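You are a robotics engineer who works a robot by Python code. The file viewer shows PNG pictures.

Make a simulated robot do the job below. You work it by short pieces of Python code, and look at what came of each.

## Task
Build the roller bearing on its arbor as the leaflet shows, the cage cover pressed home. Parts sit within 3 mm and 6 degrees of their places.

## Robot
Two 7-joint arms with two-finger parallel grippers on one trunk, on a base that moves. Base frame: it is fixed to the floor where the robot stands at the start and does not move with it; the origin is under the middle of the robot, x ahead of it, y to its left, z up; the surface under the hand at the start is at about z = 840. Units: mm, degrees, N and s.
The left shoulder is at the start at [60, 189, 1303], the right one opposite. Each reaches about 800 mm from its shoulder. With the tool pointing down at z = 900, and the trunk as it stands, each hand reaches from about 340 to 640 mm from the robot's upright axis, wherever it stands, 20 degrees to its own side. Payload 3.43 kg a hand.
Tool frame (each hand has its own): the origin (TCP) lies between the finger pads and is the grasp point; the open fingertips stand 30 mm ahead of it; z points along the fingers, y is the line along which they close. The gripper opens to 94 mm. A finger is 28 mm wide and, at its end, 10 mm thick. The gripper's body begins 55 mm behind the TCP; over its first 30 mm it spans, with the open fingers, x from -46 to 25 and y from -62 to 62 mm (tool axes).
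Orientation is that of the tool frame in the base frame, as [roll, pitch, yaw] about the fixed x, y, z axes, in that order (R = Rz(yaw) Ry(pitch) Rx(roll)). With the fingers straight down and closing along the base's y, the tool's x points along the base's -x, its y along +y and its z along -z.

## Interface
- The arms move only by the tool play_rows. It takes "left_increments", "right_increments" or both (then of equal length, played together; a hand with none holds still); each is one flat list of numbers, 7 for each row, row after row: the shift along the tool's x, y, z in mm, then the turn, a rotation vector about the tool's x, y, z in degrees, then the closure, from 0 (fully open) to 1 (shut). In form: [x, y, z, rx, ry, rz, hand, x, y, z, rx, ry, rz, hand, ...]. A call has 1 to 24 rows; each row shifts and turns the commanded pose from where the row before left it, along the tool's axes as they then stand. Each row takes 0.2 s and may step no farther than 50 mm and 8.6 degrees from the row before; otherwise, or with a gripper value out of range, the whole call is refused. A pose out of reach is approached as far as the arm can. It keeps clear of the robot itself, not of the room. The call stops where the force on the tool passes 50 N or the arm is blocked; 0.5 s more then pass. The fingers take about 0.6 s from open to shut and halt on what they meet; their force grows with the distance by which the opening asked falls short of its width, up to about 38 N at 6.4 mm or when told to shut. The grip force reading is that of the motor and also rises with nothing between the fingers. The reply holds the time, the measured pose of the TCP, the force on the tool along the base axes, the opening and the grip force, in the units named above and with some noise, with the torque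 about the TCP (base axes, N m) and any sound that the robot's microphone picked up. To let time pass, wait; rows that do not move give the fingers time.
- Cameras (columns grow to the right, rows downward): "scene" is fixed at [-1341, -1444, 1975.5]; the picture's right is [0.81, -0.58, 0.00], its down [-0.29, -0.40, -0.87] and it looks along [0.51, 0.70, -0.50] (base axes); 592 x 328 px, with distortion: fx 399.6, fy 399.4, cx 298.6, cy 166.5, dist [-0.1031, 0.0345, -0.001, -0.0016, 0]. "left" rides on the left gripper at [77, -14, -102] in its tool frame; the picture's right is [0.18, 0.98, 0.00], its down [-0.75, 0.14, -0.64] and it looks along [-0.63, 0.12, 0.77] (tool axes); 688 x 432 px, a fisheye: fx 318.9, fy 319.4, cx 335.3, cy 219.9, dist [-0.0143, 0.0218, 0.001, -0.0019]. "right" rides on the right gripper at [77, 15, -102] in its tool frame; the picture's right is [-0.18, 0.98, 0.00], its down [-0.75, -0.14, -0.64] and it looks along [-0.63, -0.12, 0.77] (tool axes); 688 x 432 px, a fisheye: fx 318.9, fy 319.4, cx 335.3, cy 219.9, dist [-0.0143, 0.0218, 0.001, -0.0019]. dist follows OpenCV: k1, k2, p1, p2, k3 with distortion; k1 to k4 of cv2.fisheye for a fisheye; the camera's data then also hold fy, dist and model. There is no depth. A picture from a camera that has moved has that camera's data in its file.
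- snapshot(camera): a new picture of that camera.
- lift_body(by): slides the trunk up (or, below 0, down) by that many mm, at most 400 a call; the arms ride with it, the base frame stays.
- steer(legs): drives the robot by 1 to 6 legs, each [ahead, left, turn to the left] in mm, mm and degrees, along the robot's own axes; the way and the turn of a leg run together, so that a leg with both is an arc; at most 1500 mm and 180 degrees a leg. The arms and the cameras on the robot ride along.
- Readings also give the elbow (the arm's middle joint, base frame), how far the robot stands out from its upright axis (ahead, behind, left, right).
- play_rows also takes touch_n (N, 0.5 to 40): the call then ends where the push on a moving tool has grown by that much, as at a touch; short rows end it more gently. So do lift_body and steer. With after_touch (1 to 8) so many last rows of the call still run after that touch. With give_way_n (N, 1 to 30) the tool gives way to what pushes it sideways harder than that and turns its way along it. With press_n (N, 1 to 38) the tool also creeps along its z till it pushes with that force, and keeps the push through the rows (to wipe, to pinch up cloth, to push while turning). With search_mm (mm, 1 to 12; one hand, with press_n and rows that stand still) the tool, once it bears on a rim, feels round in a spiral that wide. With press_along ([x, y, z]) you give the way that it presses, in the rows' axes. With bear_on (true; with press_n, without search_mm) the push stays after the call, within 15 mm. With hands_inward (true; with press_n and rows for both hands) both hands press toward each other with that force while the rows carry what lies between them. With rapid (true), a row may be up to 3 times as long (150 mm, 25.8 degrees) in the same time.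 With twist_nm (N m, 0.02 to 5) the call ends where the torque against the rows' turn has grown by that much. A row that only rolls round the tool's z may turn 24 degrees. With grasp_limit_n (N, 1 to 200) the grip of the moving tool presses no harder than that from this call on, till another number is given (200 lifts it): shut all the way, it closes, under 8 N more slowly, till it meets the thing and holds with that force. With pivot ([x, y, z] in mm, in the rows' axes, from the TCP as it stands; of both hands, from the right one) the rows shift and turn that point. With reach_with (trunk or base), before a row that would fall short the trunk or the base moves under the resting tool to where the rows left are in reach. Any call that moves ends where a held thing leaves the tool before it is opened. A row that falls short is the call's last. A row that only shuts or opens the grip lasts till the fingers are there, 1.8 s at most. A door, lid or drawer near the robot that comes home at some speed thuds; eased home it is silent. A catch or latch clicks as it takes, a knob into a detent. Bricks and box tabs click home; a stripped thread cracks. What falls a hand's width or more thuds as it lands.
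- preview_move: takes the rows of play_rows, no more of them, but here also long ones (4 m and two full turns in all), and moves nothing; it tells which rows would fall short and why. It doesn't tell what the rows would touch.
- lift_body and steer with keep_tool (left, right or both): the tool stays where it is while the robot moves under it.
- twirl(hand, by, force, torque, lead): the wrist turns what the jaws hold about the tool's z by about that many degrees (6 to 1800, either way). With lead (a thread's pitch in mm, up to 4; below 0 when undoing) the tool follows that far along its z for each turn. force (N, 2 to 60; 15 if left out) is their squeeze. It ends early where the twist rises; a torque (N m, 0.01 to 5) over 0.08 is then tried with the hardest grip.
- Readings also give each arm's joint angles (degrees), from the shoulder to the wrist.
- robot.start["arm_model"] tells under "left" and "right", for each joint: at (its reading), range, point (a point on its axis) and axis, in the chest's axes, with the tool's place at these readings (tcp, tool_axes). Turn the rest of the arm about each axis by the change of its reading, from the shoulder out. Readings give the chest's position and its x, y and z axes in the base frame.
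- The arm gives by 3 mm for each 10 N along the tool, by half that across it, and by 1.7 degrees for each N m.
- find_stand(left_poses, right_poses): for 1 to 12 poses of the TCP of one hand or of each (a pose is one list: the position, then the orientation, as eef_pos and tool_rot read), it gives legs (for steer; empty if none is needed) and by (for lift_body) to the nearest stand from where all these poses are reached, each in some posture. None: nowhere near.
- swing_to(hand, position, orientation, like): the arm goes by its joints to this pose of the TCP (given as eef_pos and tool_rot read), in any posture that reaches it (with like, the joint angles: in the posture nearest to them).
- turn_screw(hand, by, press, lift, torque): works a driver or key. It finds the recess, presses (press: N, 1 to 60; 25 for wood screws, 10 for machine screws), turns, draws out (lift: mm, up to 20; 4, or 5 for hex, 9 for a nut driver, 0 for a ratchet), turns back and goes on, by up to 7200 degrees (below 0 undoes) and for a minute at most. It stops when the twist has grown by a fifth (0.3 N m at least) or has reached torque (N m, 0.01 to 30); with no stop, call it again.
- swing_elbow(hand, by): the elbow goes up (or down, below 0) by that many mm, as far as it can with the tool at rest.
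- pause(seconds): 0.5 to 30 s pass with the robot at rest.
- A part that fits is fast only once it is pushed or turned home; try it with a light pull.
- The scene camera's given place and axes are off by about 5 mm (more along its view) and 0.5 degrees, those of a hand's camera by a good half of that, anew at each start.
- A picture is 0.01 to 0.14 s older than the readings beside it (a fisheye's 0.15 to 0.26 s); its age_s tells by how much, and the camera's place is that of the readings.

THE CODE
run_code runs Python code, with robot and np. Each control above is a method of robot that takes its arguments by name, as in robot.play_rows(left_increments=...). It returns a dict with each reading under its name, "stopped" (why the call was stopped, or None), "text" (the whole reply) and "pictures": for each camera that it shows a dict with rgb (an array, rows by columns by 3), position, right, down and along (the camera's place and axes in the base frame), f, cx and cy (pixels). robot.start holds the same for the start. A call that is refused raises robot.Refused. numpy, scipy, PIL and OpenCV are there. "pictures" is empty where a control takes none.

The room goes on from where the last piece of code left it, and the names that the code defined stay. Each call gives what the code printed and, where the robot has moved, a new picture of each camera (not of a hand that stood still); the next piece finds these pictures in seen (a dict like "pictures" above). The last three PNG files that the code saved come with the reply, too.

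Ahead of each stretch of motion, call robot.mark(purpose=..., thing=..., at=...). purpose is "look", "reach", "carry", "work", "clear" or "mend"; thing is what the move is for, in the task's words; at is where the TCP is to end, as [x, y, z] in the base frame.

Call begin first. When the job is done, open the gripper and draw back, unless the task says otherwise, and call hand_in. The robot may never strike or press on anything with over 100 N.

Request:
begin()

```text
The code runs in /workdir/runs/start0.
clock: 0.0
left_eef_pos: [285.4, -26.1, 1147.9]
left_tool_rot: [179.9, 0.1, 179.9]
left_wrist_force: [0.0, -0.2, 0.4]
left_ft_torque: [0.01, -0.02, -0.03]
left_width: 94.1
left_finger_force: 0.0
left_joint angles: [-43.6, 15.8, 14.1, 122.0, 0.1, 28.1, 43.6]
left_elbow: [170.6, 84.8, 1576.1]
right_eef_pos: [173.3, -529.6, 1107.4]
right_tool_rot: [179.9, 0.0, -179.9]
right_wrist_force: [0.3, -0.3, 0.1]
right_ft_torque: [0.03, -0.02, 0.01]
right_width: 94.1
right_finger_force: 0.1
right_joint angles: [71.6, 22.5, 23.2, 106.2, 0.0, 28.1, -71.6]
right_elbow: [122.7, -376.2, 1535.2]
trunk travel left (down, up): [-875.0, 115.0]
robot x, y, heading: [0.8, 2.3, -0.2]
stands out: [340.0, 230.0, 279.0, 591.0]
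chest position: [1.0, -1.6, 1303.1]
chest axes: [[1.0, 0.0, -0.0005], [0.0, 1.0, 0.0016], [0.0005, -0.0016, 1.0]]
at 0 s; pictures: scene, right, left
```

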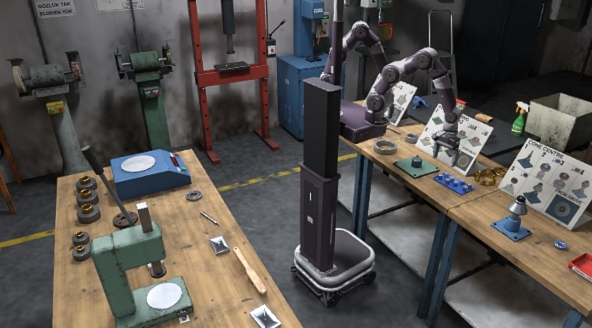

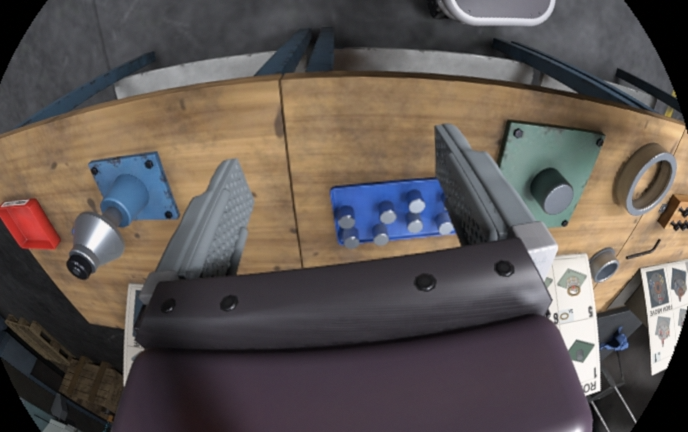

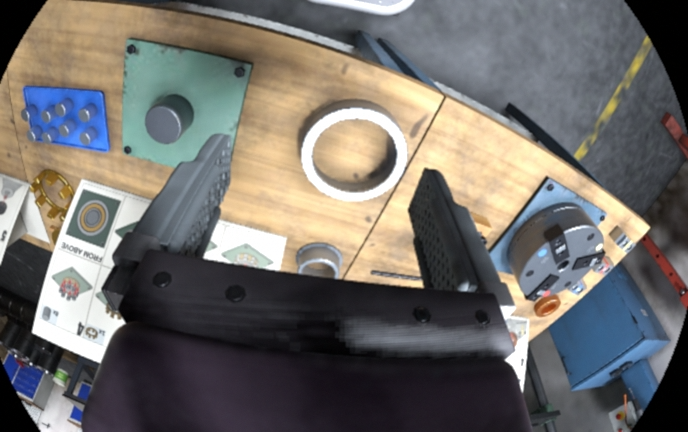

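```python
import cv2, json
from PIL import Image
print(robot.start.keys())
for k,v in robot.start['pictures'].items():
    print(k, {a:(b if a!='rgb' else b.shape) for a,b in v.items()})
print(robot.start['arm_model'])
P=robot.start['pictures']
im=Image.fromarray(P['scene']['rgb']).crop((360,70,592,260)).resize((232*5,190*5),Image.LANCZOS); im.save('a.png')
Image.fromarray(P['left']['rgb']).resize((688*2,432*2),Image.LANCZOS).save('b.png')
Image.fromarray(P['right']['rgb']).resize((688*2,432*2),Image.LANCZOS).save('c.png')
```

```text
dict_keys(['stopped', 'text', 'clock', 'left_eef_pos', 'left_tool_rot', 'left_wrist_force', 'left_ft_torque', 'left_width', 'left_finger_force', 'left_joint angles', 'left_elbow', 'right_eef_pos', 'right_tool_rot', 'right_wrist_force', 'right_ft_torque', 'right_width', 'right_finger_force', 'right_joint angles', 'right_elbow', 'trunk travel left (down, up)', 'robot x, y, heading', 'stands out', 'chest position', 'chest axes', 'pictures', 'arm_model'])
scene {'position': array([-1341. , -1444. ,  1975.5]), 'right': array([ 0.8111, -0.585 ,  0.    ]), 'down': array([-0.2919, -0.4048, -0.8666]), 'along': array([ 0.5069,  0.7028, -0.4991]), 'f': 399.6, 'cx': 298.6, 'cy': 166.5, 'fy': 399.4, 'dist': array([-0.1031,  0.0345, -0.001 , -0.0016,  0.    ]), 'model': 'radial', 'age_s': 0.076, 'rgb': (328, 592, 3)}
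right {'position': array([  96.3, -513.7, 1209.1]), 'right': array([0.1852, 0.9827, 0.0019]), 'down': array([ 0.7523, -0.143 ,  0.6431]), 'along': array([ 0.6322, -0.1176, -0.7659]), 'f': 318.9, 'cx': 335.3, 'cy': 219.9, 'fy': 319.4, 'dist': array([-0.0143,  0.0218,  0.001 , -0.0019]), 'model': 'fisheye', 'age_s': 0.178, 'rgb': (432, 688, 3)}
left {'position': array([ 208. ,  -42. , 1250.3]), 'right': array([-0.1842,  0.9829,  0.002 ]), 'down': array([0.7535, 0.1399, 0.6423]), 'along': array([ 0.631 ,  0.1197, -0.7664]), 'f': 318.9, 'cx': 335.3, 'cy': 219.9, 'fy': 319.4, 'dist': array([-0.0143,  0.0218,  0.001 , -0.0019]), 'model': 'fisheye', 'age_s': 0.226, 'rgb': (432, 688, 3)}
{'left': {'at': [-43.62, 15.75, 14.1, 122.02, 0.05, 28.1, 43.58], 'range': [[-129.0, 129.0], [-18.0, 155.0], [-26.0, 95.0], [2.0, 147.0], [-164.0, 164.0], [-115.0, 55.0], [-172.0, 172.0]], 'point': [[59.4, 190.8, -99.9], [59.4, 191.0, 0.1], [90.5, 161.5, 153.0], [169.4, 86.4, 273.6], [221.1, 37.1, 213.7], [283.9, -23.0, 51.6], [284.0, -23.2, -18.4]], 'axis': [[-0.0005, 0.0016, 1.0], [0.6899, 0.7239, -0.0008], [0.6899, 0.7239, -0.0008], [0.6899, 0.7239, -0.0008], [-0.3417, 0.3267, 0.8812], [0.6893, 0.7244, -0.0013], [-0.0005, 0.0022, 1.0]], 'slides': [False, False, False, False, False, False, False], 'tcp': [284.0, -23.5, -153.4], 'tool_axes': [[-1.0, 0.0, -0.0005], [0.0, 1.0, -0.0022], [0.0005, -0.0022, -1.0]]}, 'right': {'at': [71.58, 22.49, 23.2, 106.21, -0.03, 28.07, -71.55], 'range': [[-129.0, 129.0], [-18.0, 155.0], [-26.0, 95.0], [2.0, 147.0], [-164.0, 164.0], [-115.0, 55.0], [-172.0, 172.0]], 'point': [[59.4, -186.9, -99.3], [59.4, -186.7, 0.7], [78.5, -244.1, 147.5], [122.0, -374.7, 233.9], [144.6, -442.5, 174.0], [172.0, -524.9, 11.9], [172.1, -525.1, -58.1]], 'axis': [[0.0005, -0.0016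, -1.0], [0.9487, 0.316, 0.0], [0.9487, 0.316, 0.0], [0.9487, 0.316, 0.0], [0.1493, -0.4484, -0.8813], [0.9486, 0.3165, -0.0003], [0.0005, -0.0023, -1.0]], 'slides': [False, False, False, False, False, False, False], 'tcp': [172.1, -525.4, -193.1], 'tool_axes': [[-1.0, 0.0, -0.0005], [0.0, 1.0, -0.0023], [0.0005, -0.0023, -1.0]]}}
at 0 s; pictures: a.png, b.png, c.png
```

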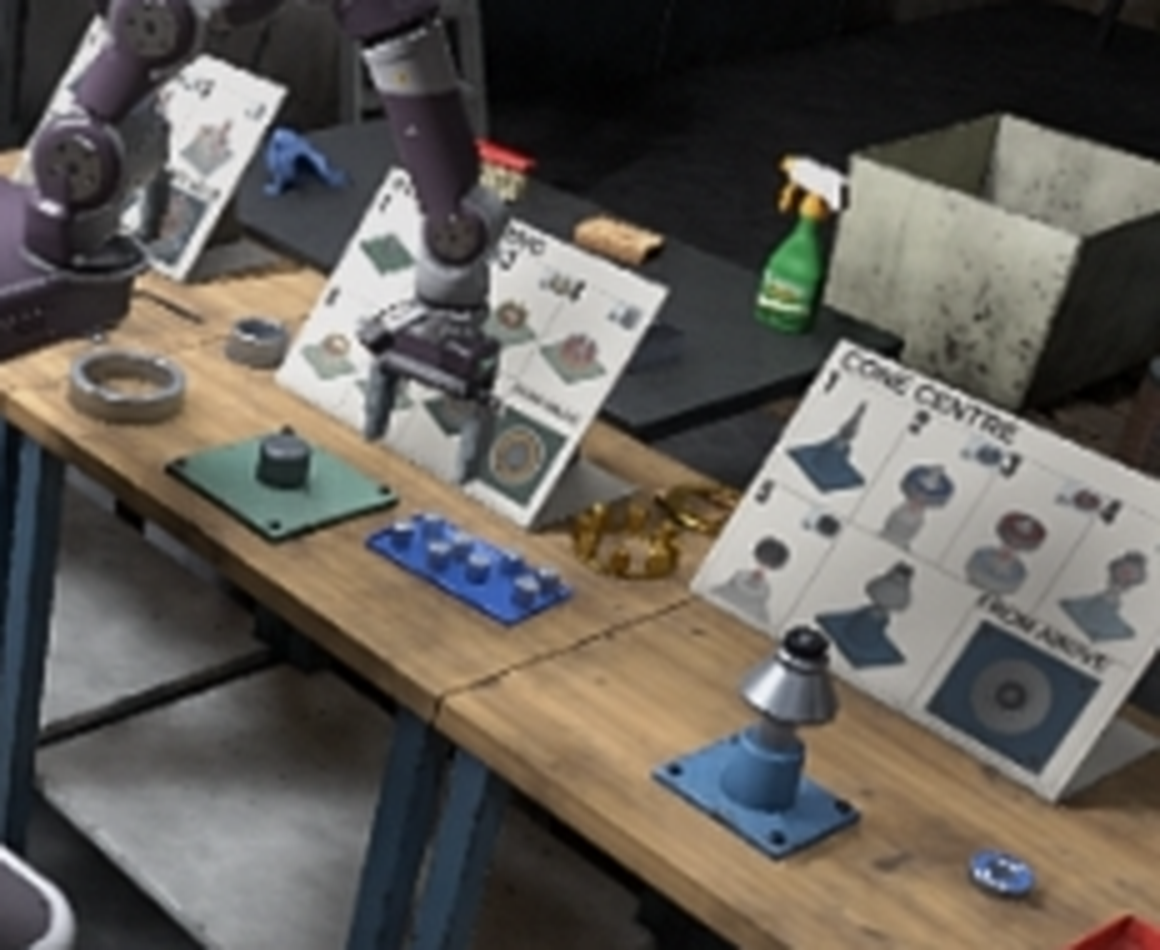

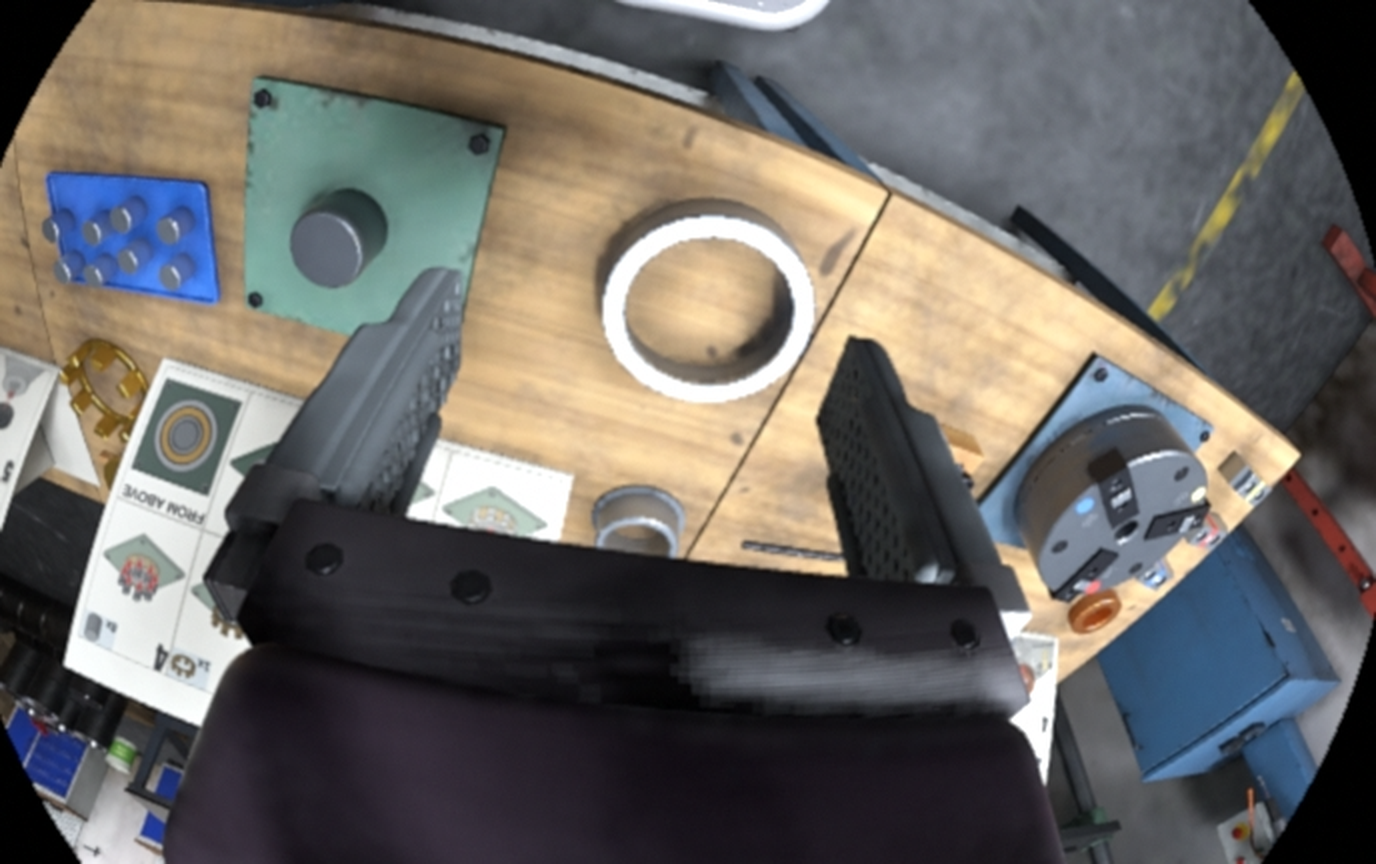

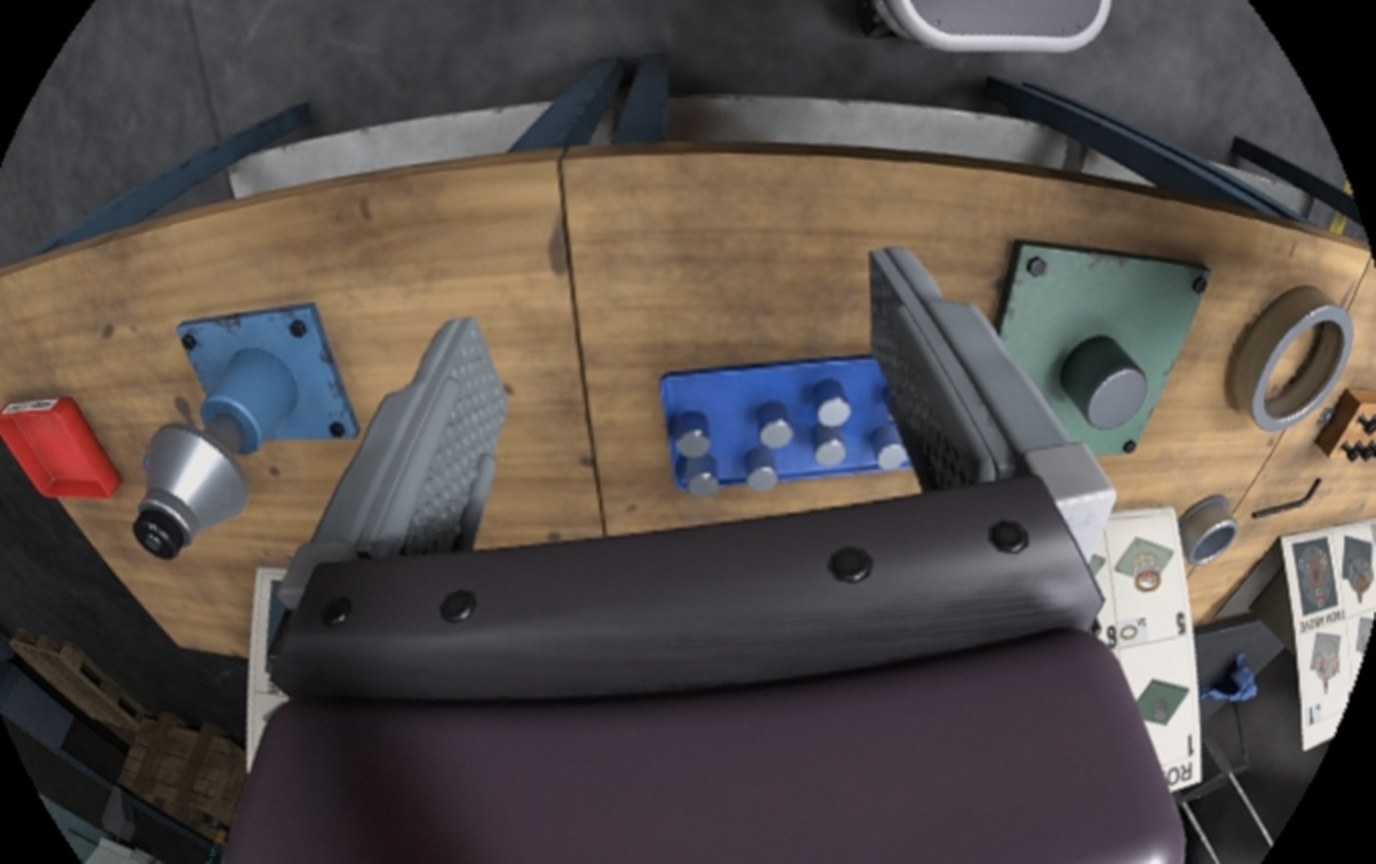

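```python
from scipy.spatial.transform import Rotation as Rot
from scipy.optimize import least_squares
def Rc(c): return np.stack([c['right'],c['down'],c['along']],1)
def proj(c,X):
    X=np.asarray(X,float); sh=X.shape[:-1]
    p=(X.reshape(-1,3)-c['position'])@Rc(c)
    d=c['dist']
    if c['model']=='fisheye':
        r=np.hypot(p[:,0],p[:,1]); th=np.arctan2(r,p[:,2])
        td=th*(1+d[0]*th**2+d[1]*th**4+d[2]*th**6+d[3]*th**8)
        s=td/np.maximum(r,1e-9); x=p[:,0]*s;y=p[:,1]*s
    else:
        a=p[:,0]/p[:,2];b=p[:,1]/p[:,2];r2=a*a+b*b
        k=1+d[0]*r2+d[1]*r2**2+d[4]*r2**3
        x=a*k+2*d[2]*a*b+d[3]*(r2+2*a*a); y=b*k+d[2]*(r2+2*b*b)+2*d[3]*a*b
    return np.stack([c['f']*x+c['cx'],c['fy']*y+c['cy']],1).reshape(sh+(2,))
def ray(c,uv):
    uv=np.asarray(uv,float); sh=uv.shape[:-1]; uv=uv.reshape(-1,2)
    x=(uv[:,0]-c['cx'])/c['f'];y=(uv[:,1]-c['cy'])/c['fy'];d=c['dist']
    if c['model']=='fisheye':
        td=np.hypot(x,y);th=td.copy()
        for i in range(20): th=td/(1+d[0]*th**2+d[1]*th**4+d[2]*th**6+d[3]*th**8)
        s=np.sin(th)/np.maximum(td,1e-9); v=np.stack([x*s,y*s,np.cos(th)],1)
    else:
        K=np.array([[c['f'],0,c['cx']],[0,c['fy'],c['cy']],[0,0,1]])
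        q=cv2.undistortPoints(uv.reshape(-1,1,2),K,np.array(d)).reshape(-1,2)
        v=np.c_[q,np.ones(len(q))]; v/=np.linalg.norm(v,axis=1)[:,None]
    return (v@Rc(c).T).reshape(sh+(3,))
def hit(c,uv,z):
    r=ray(c,uv); t=(z-c['position'][2])/r[...,2]
    return c['position']+r*t[...,None]
def tri(obs):
    A=np.zeros((3,3));b=np.zeros(3)
    for c,uv in obs:
        r=ray(c,uv);M=np.eye(3)-np.outer(r,r);A+=M;b+=M@c['position']
    X=np.linalg.solve(A,b)
    return X,[np.round(proj(c,X)-uv,1) for c,uv in obs]
def ortho(c,x0,x1,y0,y1,z,s=2,grid=50):
    # up = +x, left = +y
    xs=np.arange(x1,x0,-1/s);ys=np.arange(y1,y0,-1/s)
    X,Y=np.meshgrid(xs,ys,indexing='ij')
    uv=proj(c,np.stack([X,Y,np.full_like(X,z)],-1)).astype(np.float32)
    im=cv2.remap(c['rgb'],uv[...,0],uv[...,1],cv2.INTER_CUBIC)
    im=np.ascontiguousarray(im)
    if grid:
        ov=im.copy()
        for x in np.arange(np.ceil(x0/grid)*grid,x1,grid):
            r=int(round((x1-x)*s)); cv2.line(ov,(0,r),(im.shape[1],r),(0,255,255),1); cv2.putText(im,str(int(x)),(2,r-2),0,0.45,(255,255,0),1);cv2.putText(ov,str(int(x)),(2,r-2),0,0.45,(255,255,0),1)
        for y in np.arange(np.ceil(y0/grid)*grid,y1,grid):
            q=int(round((y1-y)*s)); cv2.line(ov,(q,0),(q,im.shape[0]),(0,255,255),1); cv2.putText(im,str(int(y)),(q+2,12),0,0.45,(255,255,0),1);cv2.putText(ov,str(int(y)),(q+2,12),0,0.45,(255,255,0),1)
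        im=cv2.addWeighted(im,0.75,ov,0.25,0)
    return im
def save(im,n): Image.fromarray(im).save(n)
def crop(c,u0,v0,u1,v1,s=6,tick=10):
    im=cv2.resize(c['rgb'][v0:v1,u0:u1],None,fx=s,fy=s,interpolation=cv2.INTER_CUBIC)
    if tick:
      for u in range((u0+tick-1)//tick*tick,u1,tick):
        q=int((u-u0+.5)*s); cv2.line(im,(q,0),(q,6),(255,255,0),1); cv2.putText(im,str(u),(q-12,18),0,0.38,(255,255,0),1)
      for v in range((v0+tick-1)//tick*tick,v1,tick):
        q=int((v-v0+.5)*s); cv2.line(im,(0,q),(6,q),(255,255,0),1); cv2.putText(im,str(v),(8,q+4),0,0.38,(255,255,0),1)
    return im
P0=P
save(ortho(P['left'],200,750,-650,100,840,1.6),'a.png')
save(ortho(P['right'],200,750,-650,100,840,1.6),'b.png')
save(ortho(P['scene'],200,850,-750,100,840,1.4),'c.png')
```

```text
at 0 s; pictures: a.png, b.png, c.png
```

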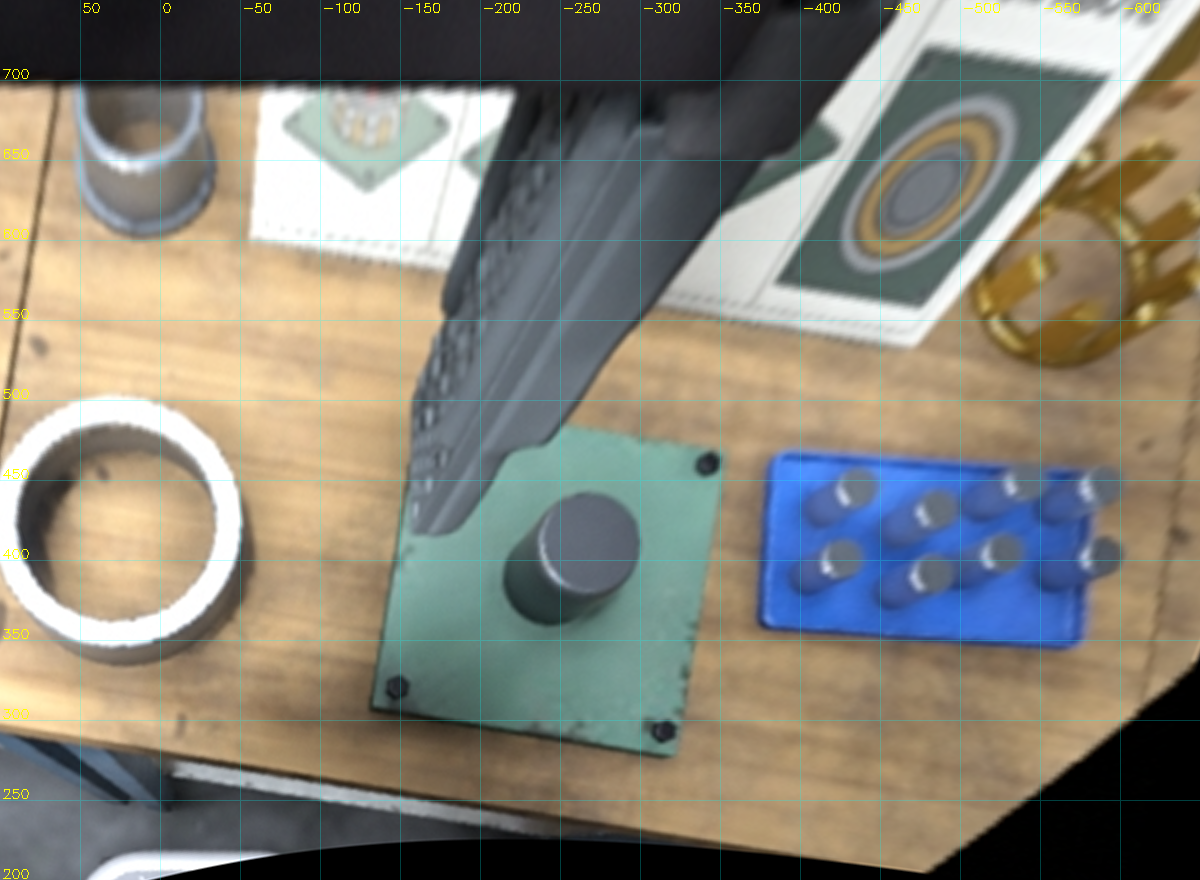

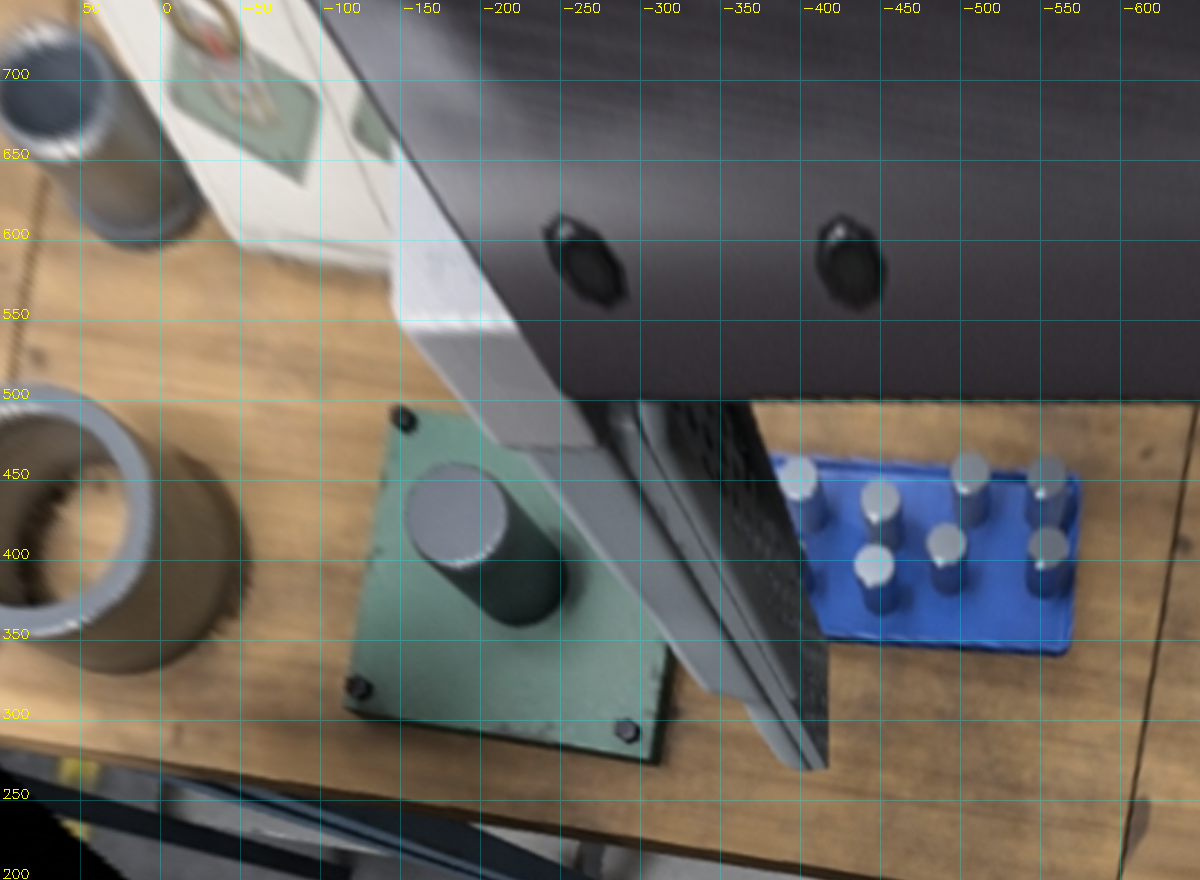

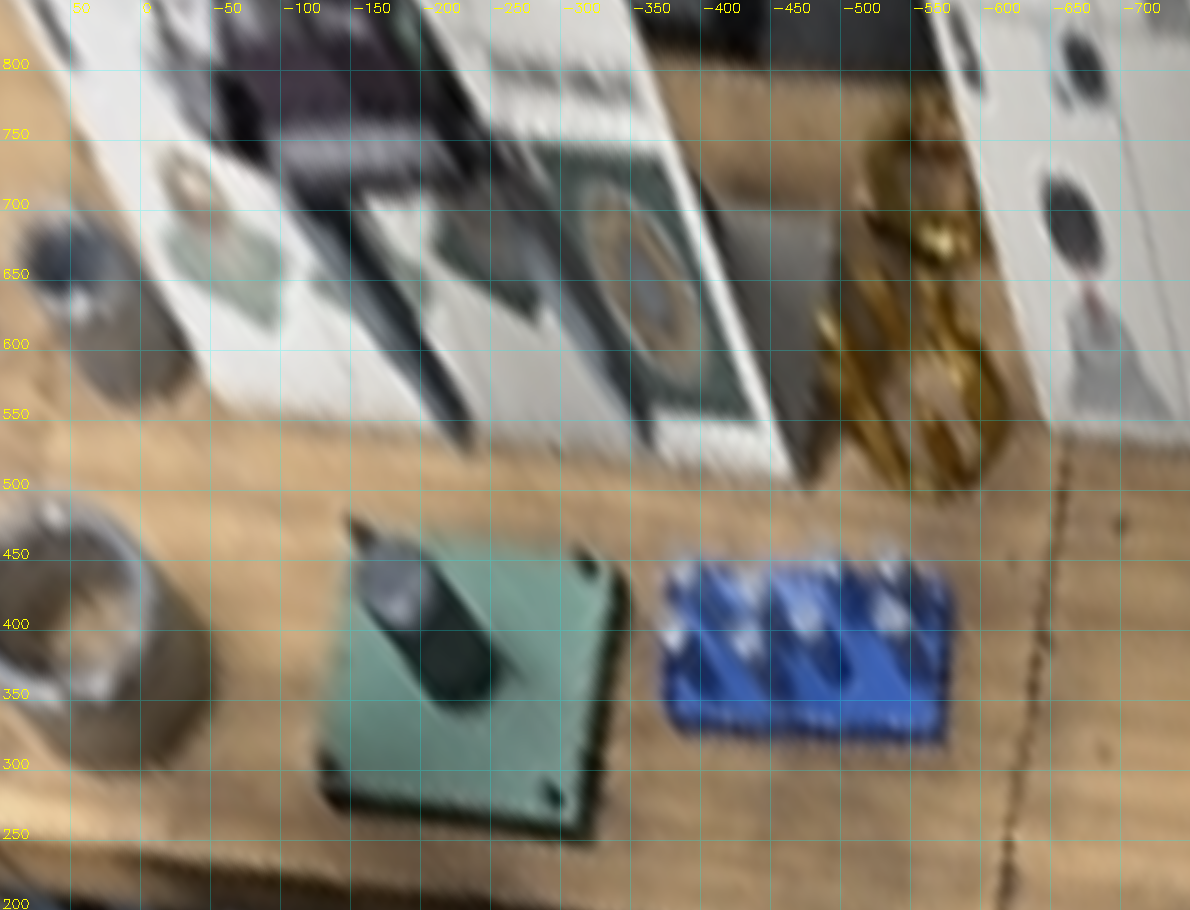

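```python
save(crop(P['left'],20,160,330,380,4,20),'a.png')
save(crop(P['right'],520,220,688,410,6,20),'b.png')
save(crop(P['scene'],405,95,520,200,9,10),'c.png')
```

```text
at 0 s; pictures: a.png, b.png, c.png
```

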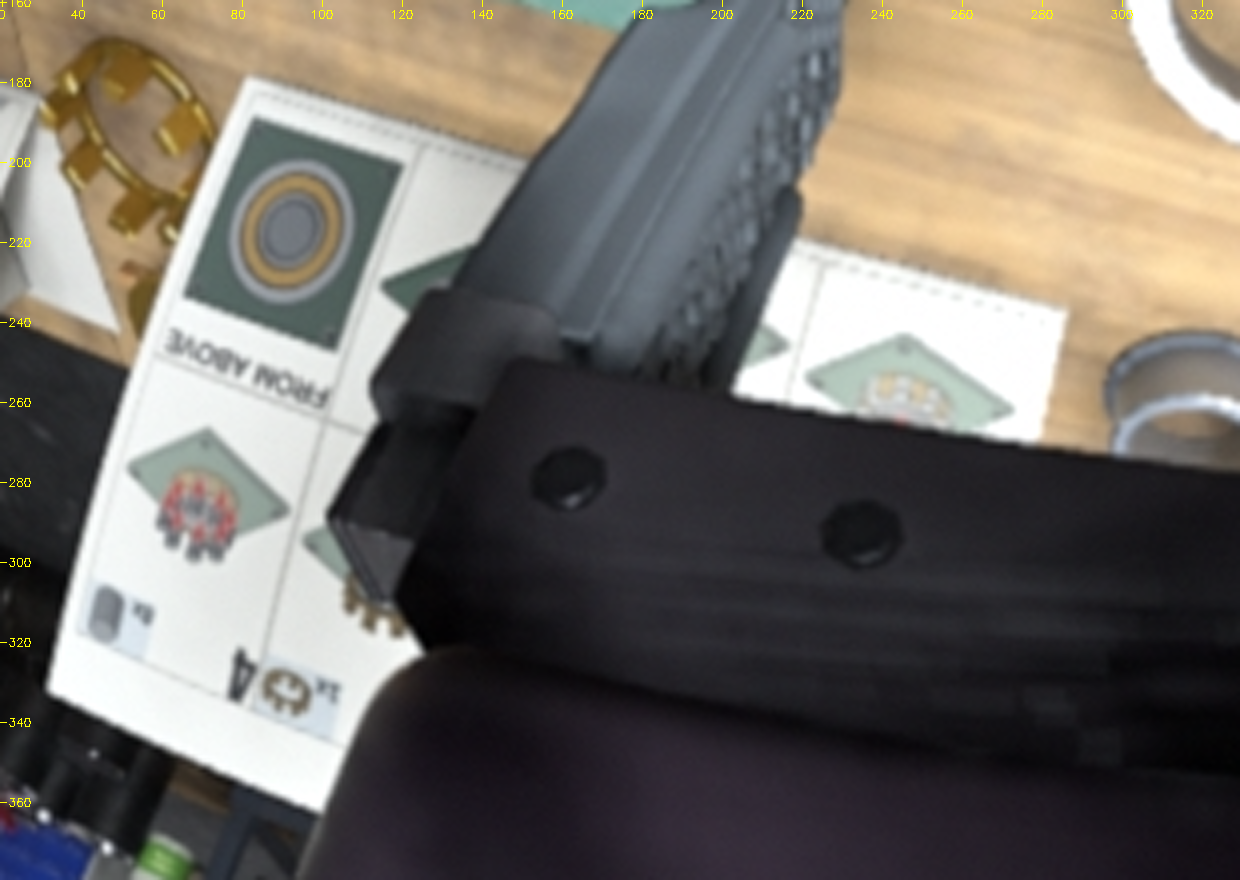

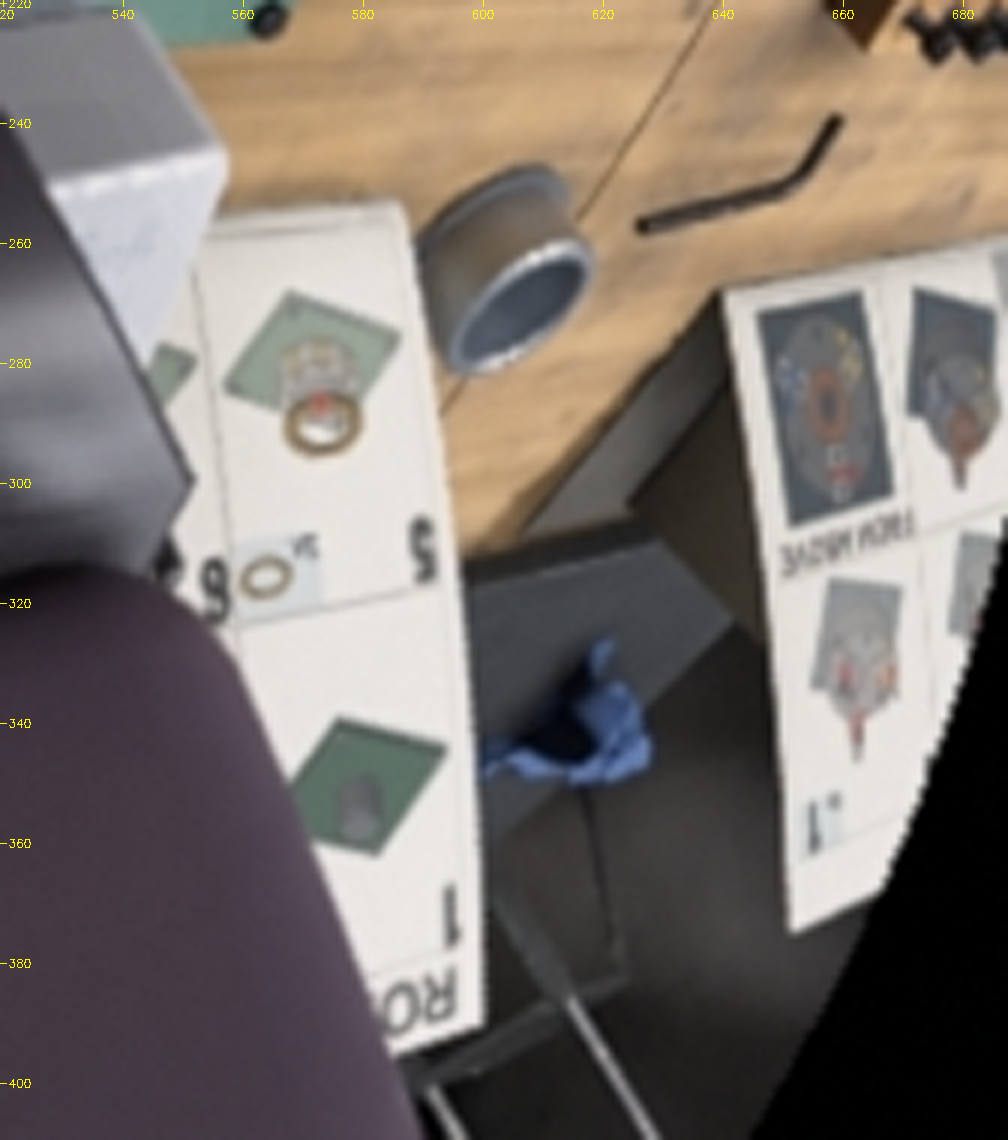

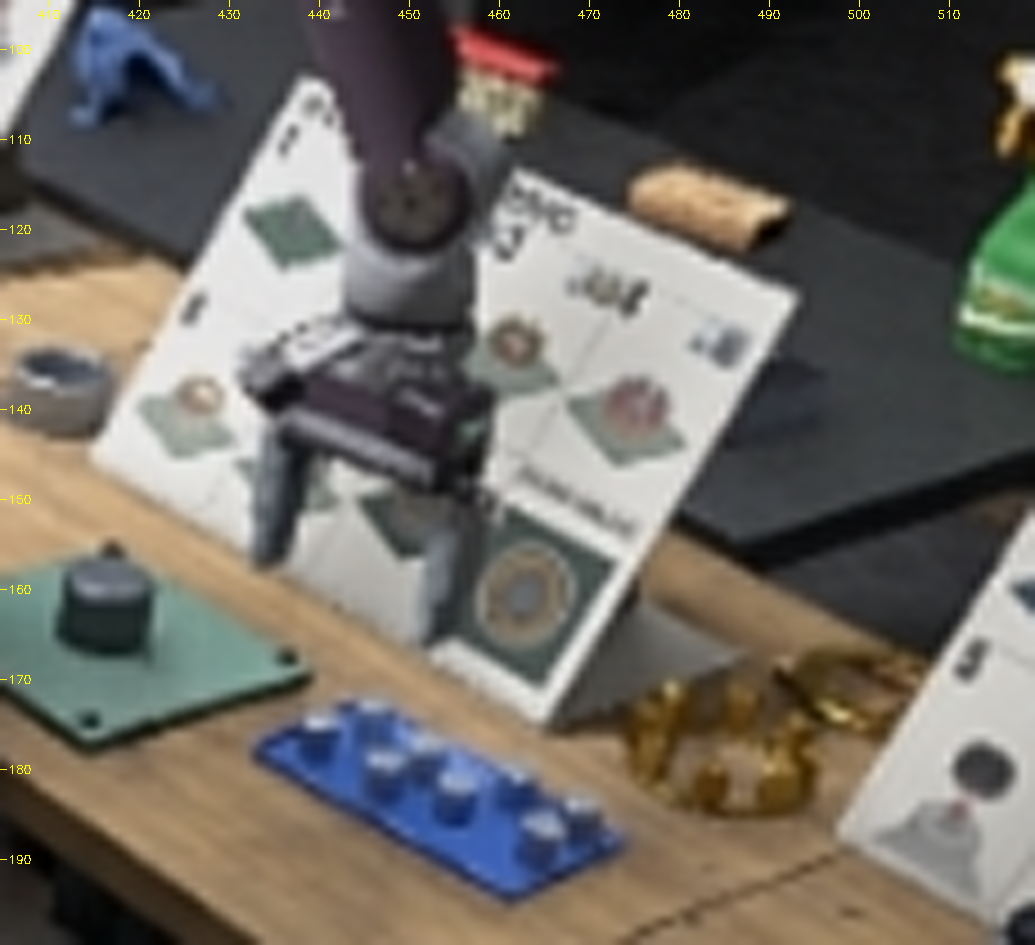

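```python
L,R_,S=P['left'],P['right'],P['scene']
def sc(px,py,u0,v0,s): return np.array([u0+px/s-.5,v0+py/s-.5])
print('leaf BR',tri([(L,sc(247,75,20,160,4)),(S,sc(547,724,405,95,9))]))
print('leaf TR',tri([(L,sc(46,692,20,160,4)),(S,sc(800,296,405,95,9))]))
print('leaf BL',tri([(L,sc(1067,311,20,160,4)),(R_,sc(402,204,520,220,6)),(S,sc(90,458,405,95,9))]))
print('leaf TL',tri([(R_,sc(485,1025,520,220,6)),(S,sc(303,76,405,95,9))]))
save(crop(L,110,25,270,175,7,10),'a.png')
save(crop(R_,485,110,620,240,8,10),'b.png')
save(crop(S,460,125,592,245,8,10),'c.png')
```

```text
leaf BR (array([ 525.58888029, -465.28229263,  839.34567048]), [array([ 1.5, -3. ]), array([ 0.8, -0.8])])
leaf TR (array([ 666.72479092, -484.97049909, 1101.93193599]), [array([ 0.4, -2.4]), array([ 0.3, -0.7])])
leaf BL (array([589.13829614, -51.66463524, 840.49957299]), [array([ 3. , -4.4]), array([-0.1, -2.4]), array([ 1.8, -1.4])])
leaf TL (array([ 692.85942622,  -98.62883167, 1109.88867459]), [array([ 3.1, -1.7]), array([1.2, 0.2])])
at 0 s; pictures: a.png, b.png, c.png
```

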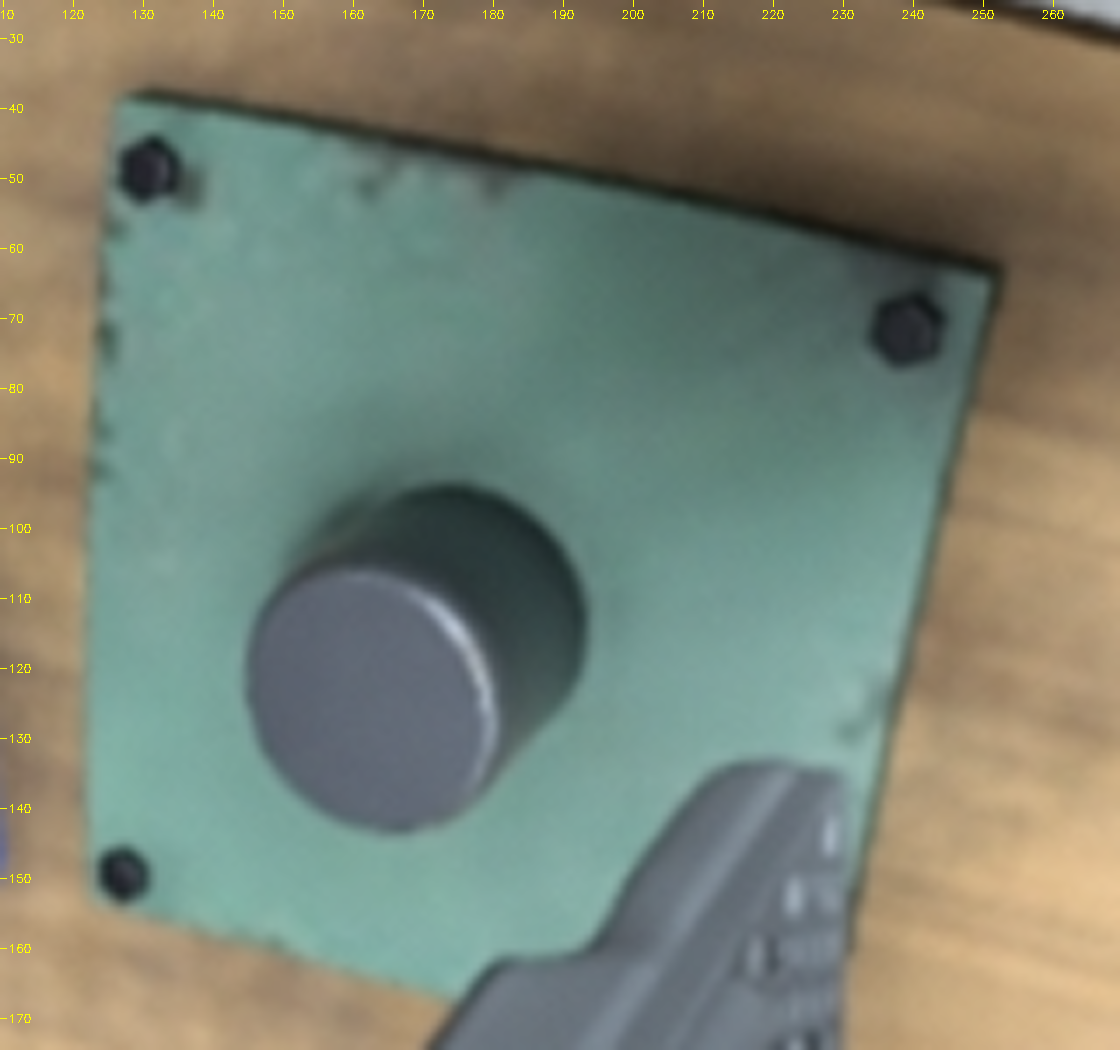

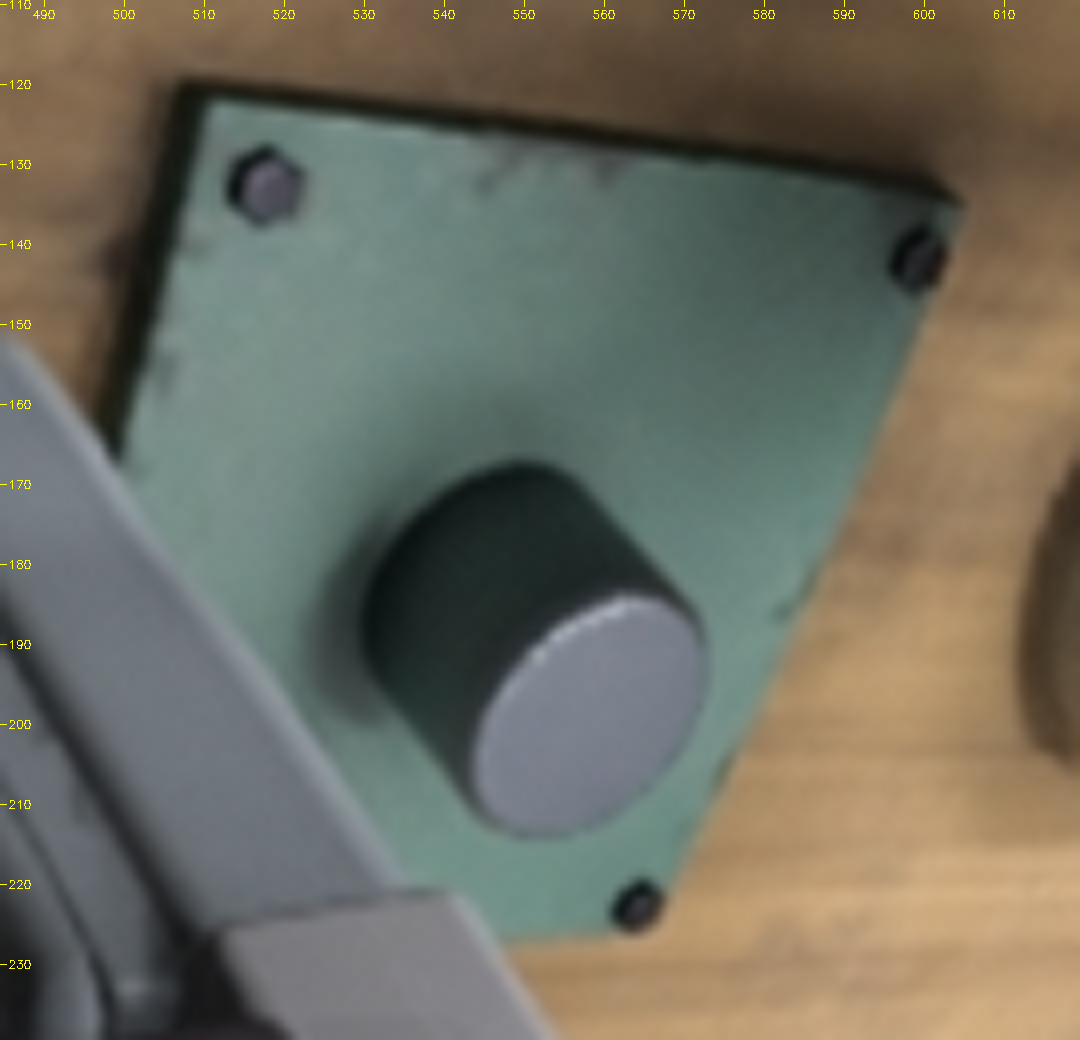

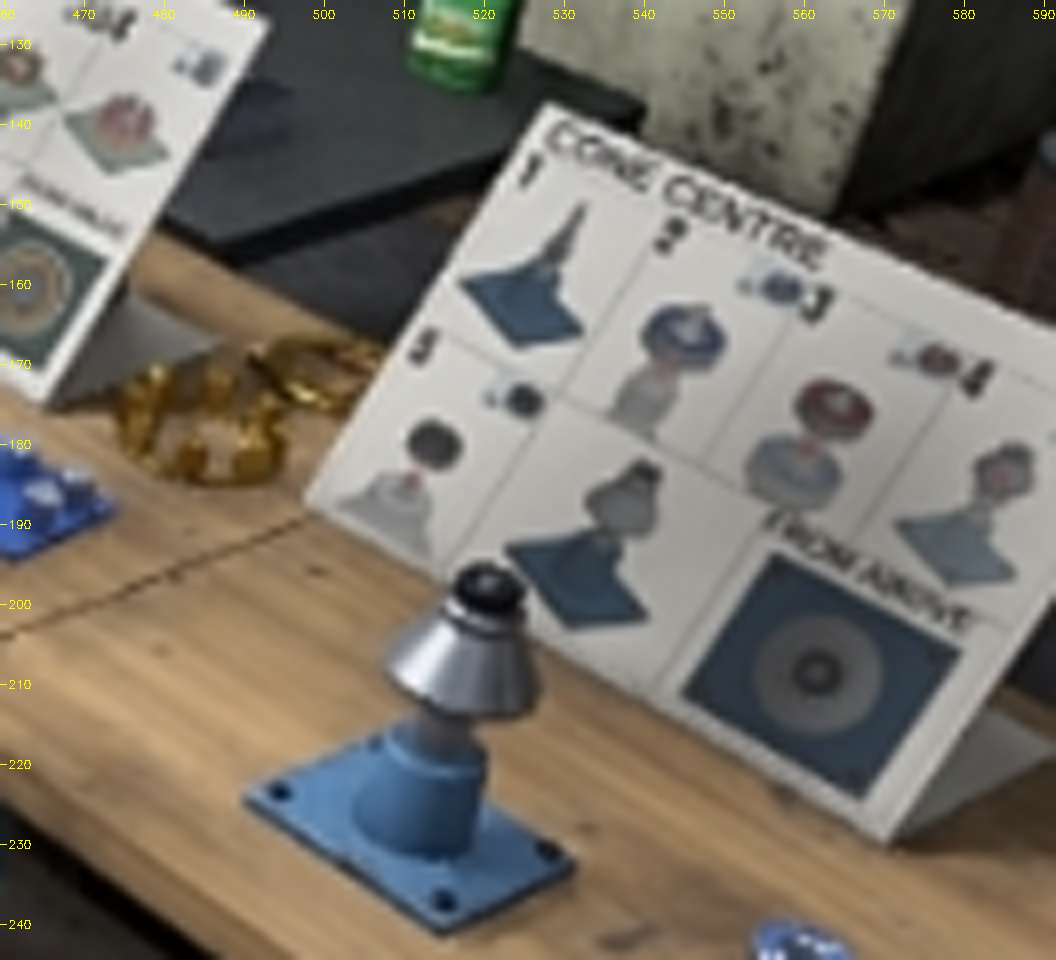

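```python
print('bolt FR',tri([(L,sc(147,171,110,25,7)),(R_,sc(270,187,485,110,8))]))
print('bolt FL',tri([(L,sc(905,332,110,25,7)),(R_,sc(922,260,485,110,8))]))
print('arbor top',tri([(L,sc(370,700,110,25,7)),(R_,sc(590,717,485,110,8))]))
print('plate FR',tri([(L,sc(117,98,110,25,7)),(R_,sc(210,100,485,110,8))]))
print('plate FL',tri([(L,sc(998,276,110,25,7)),(R_,sc(965,205,485,110,8))]))
save(crop(S,270,110,500,328,5,20),'a.png')
save(crop(R_,200,0,688,130,2,20) if False else crop(R_,230,0,660,130,3,20),'b.png')
save(crop(L,100,0,560,140,3,20),'c.png')
```

```text
bolt FR (array([ 286.90694046, -302.03392057,  857.73294855]), [array([ 0.7, -1.9]), array([-0.3,  2. ])])
bolt FL (array([ 312.48961052, -142.71059461,  858.50572769]), [array([ 1. , -2.4]), array([-0.4,  2. ])])
arbor top (array([ 379.57400441, -235.35827354,  896.18415784]), [array([ 0.7, -1.7]), array([-0.2,  1.6])])
plate FR (array([ 272.86189288, -312.41016984,  852.08716058]), [array([ 0.7, -2. ]), array([-0.3,  2.1])])
plate FL (array([ 302.95456367, -128.0733829 ,  852.72710076]), [array([ 0.6, -1.5]), array([-0.3,  1.3])])
at 0 s; pictures: a.png, b.png, c.png
```

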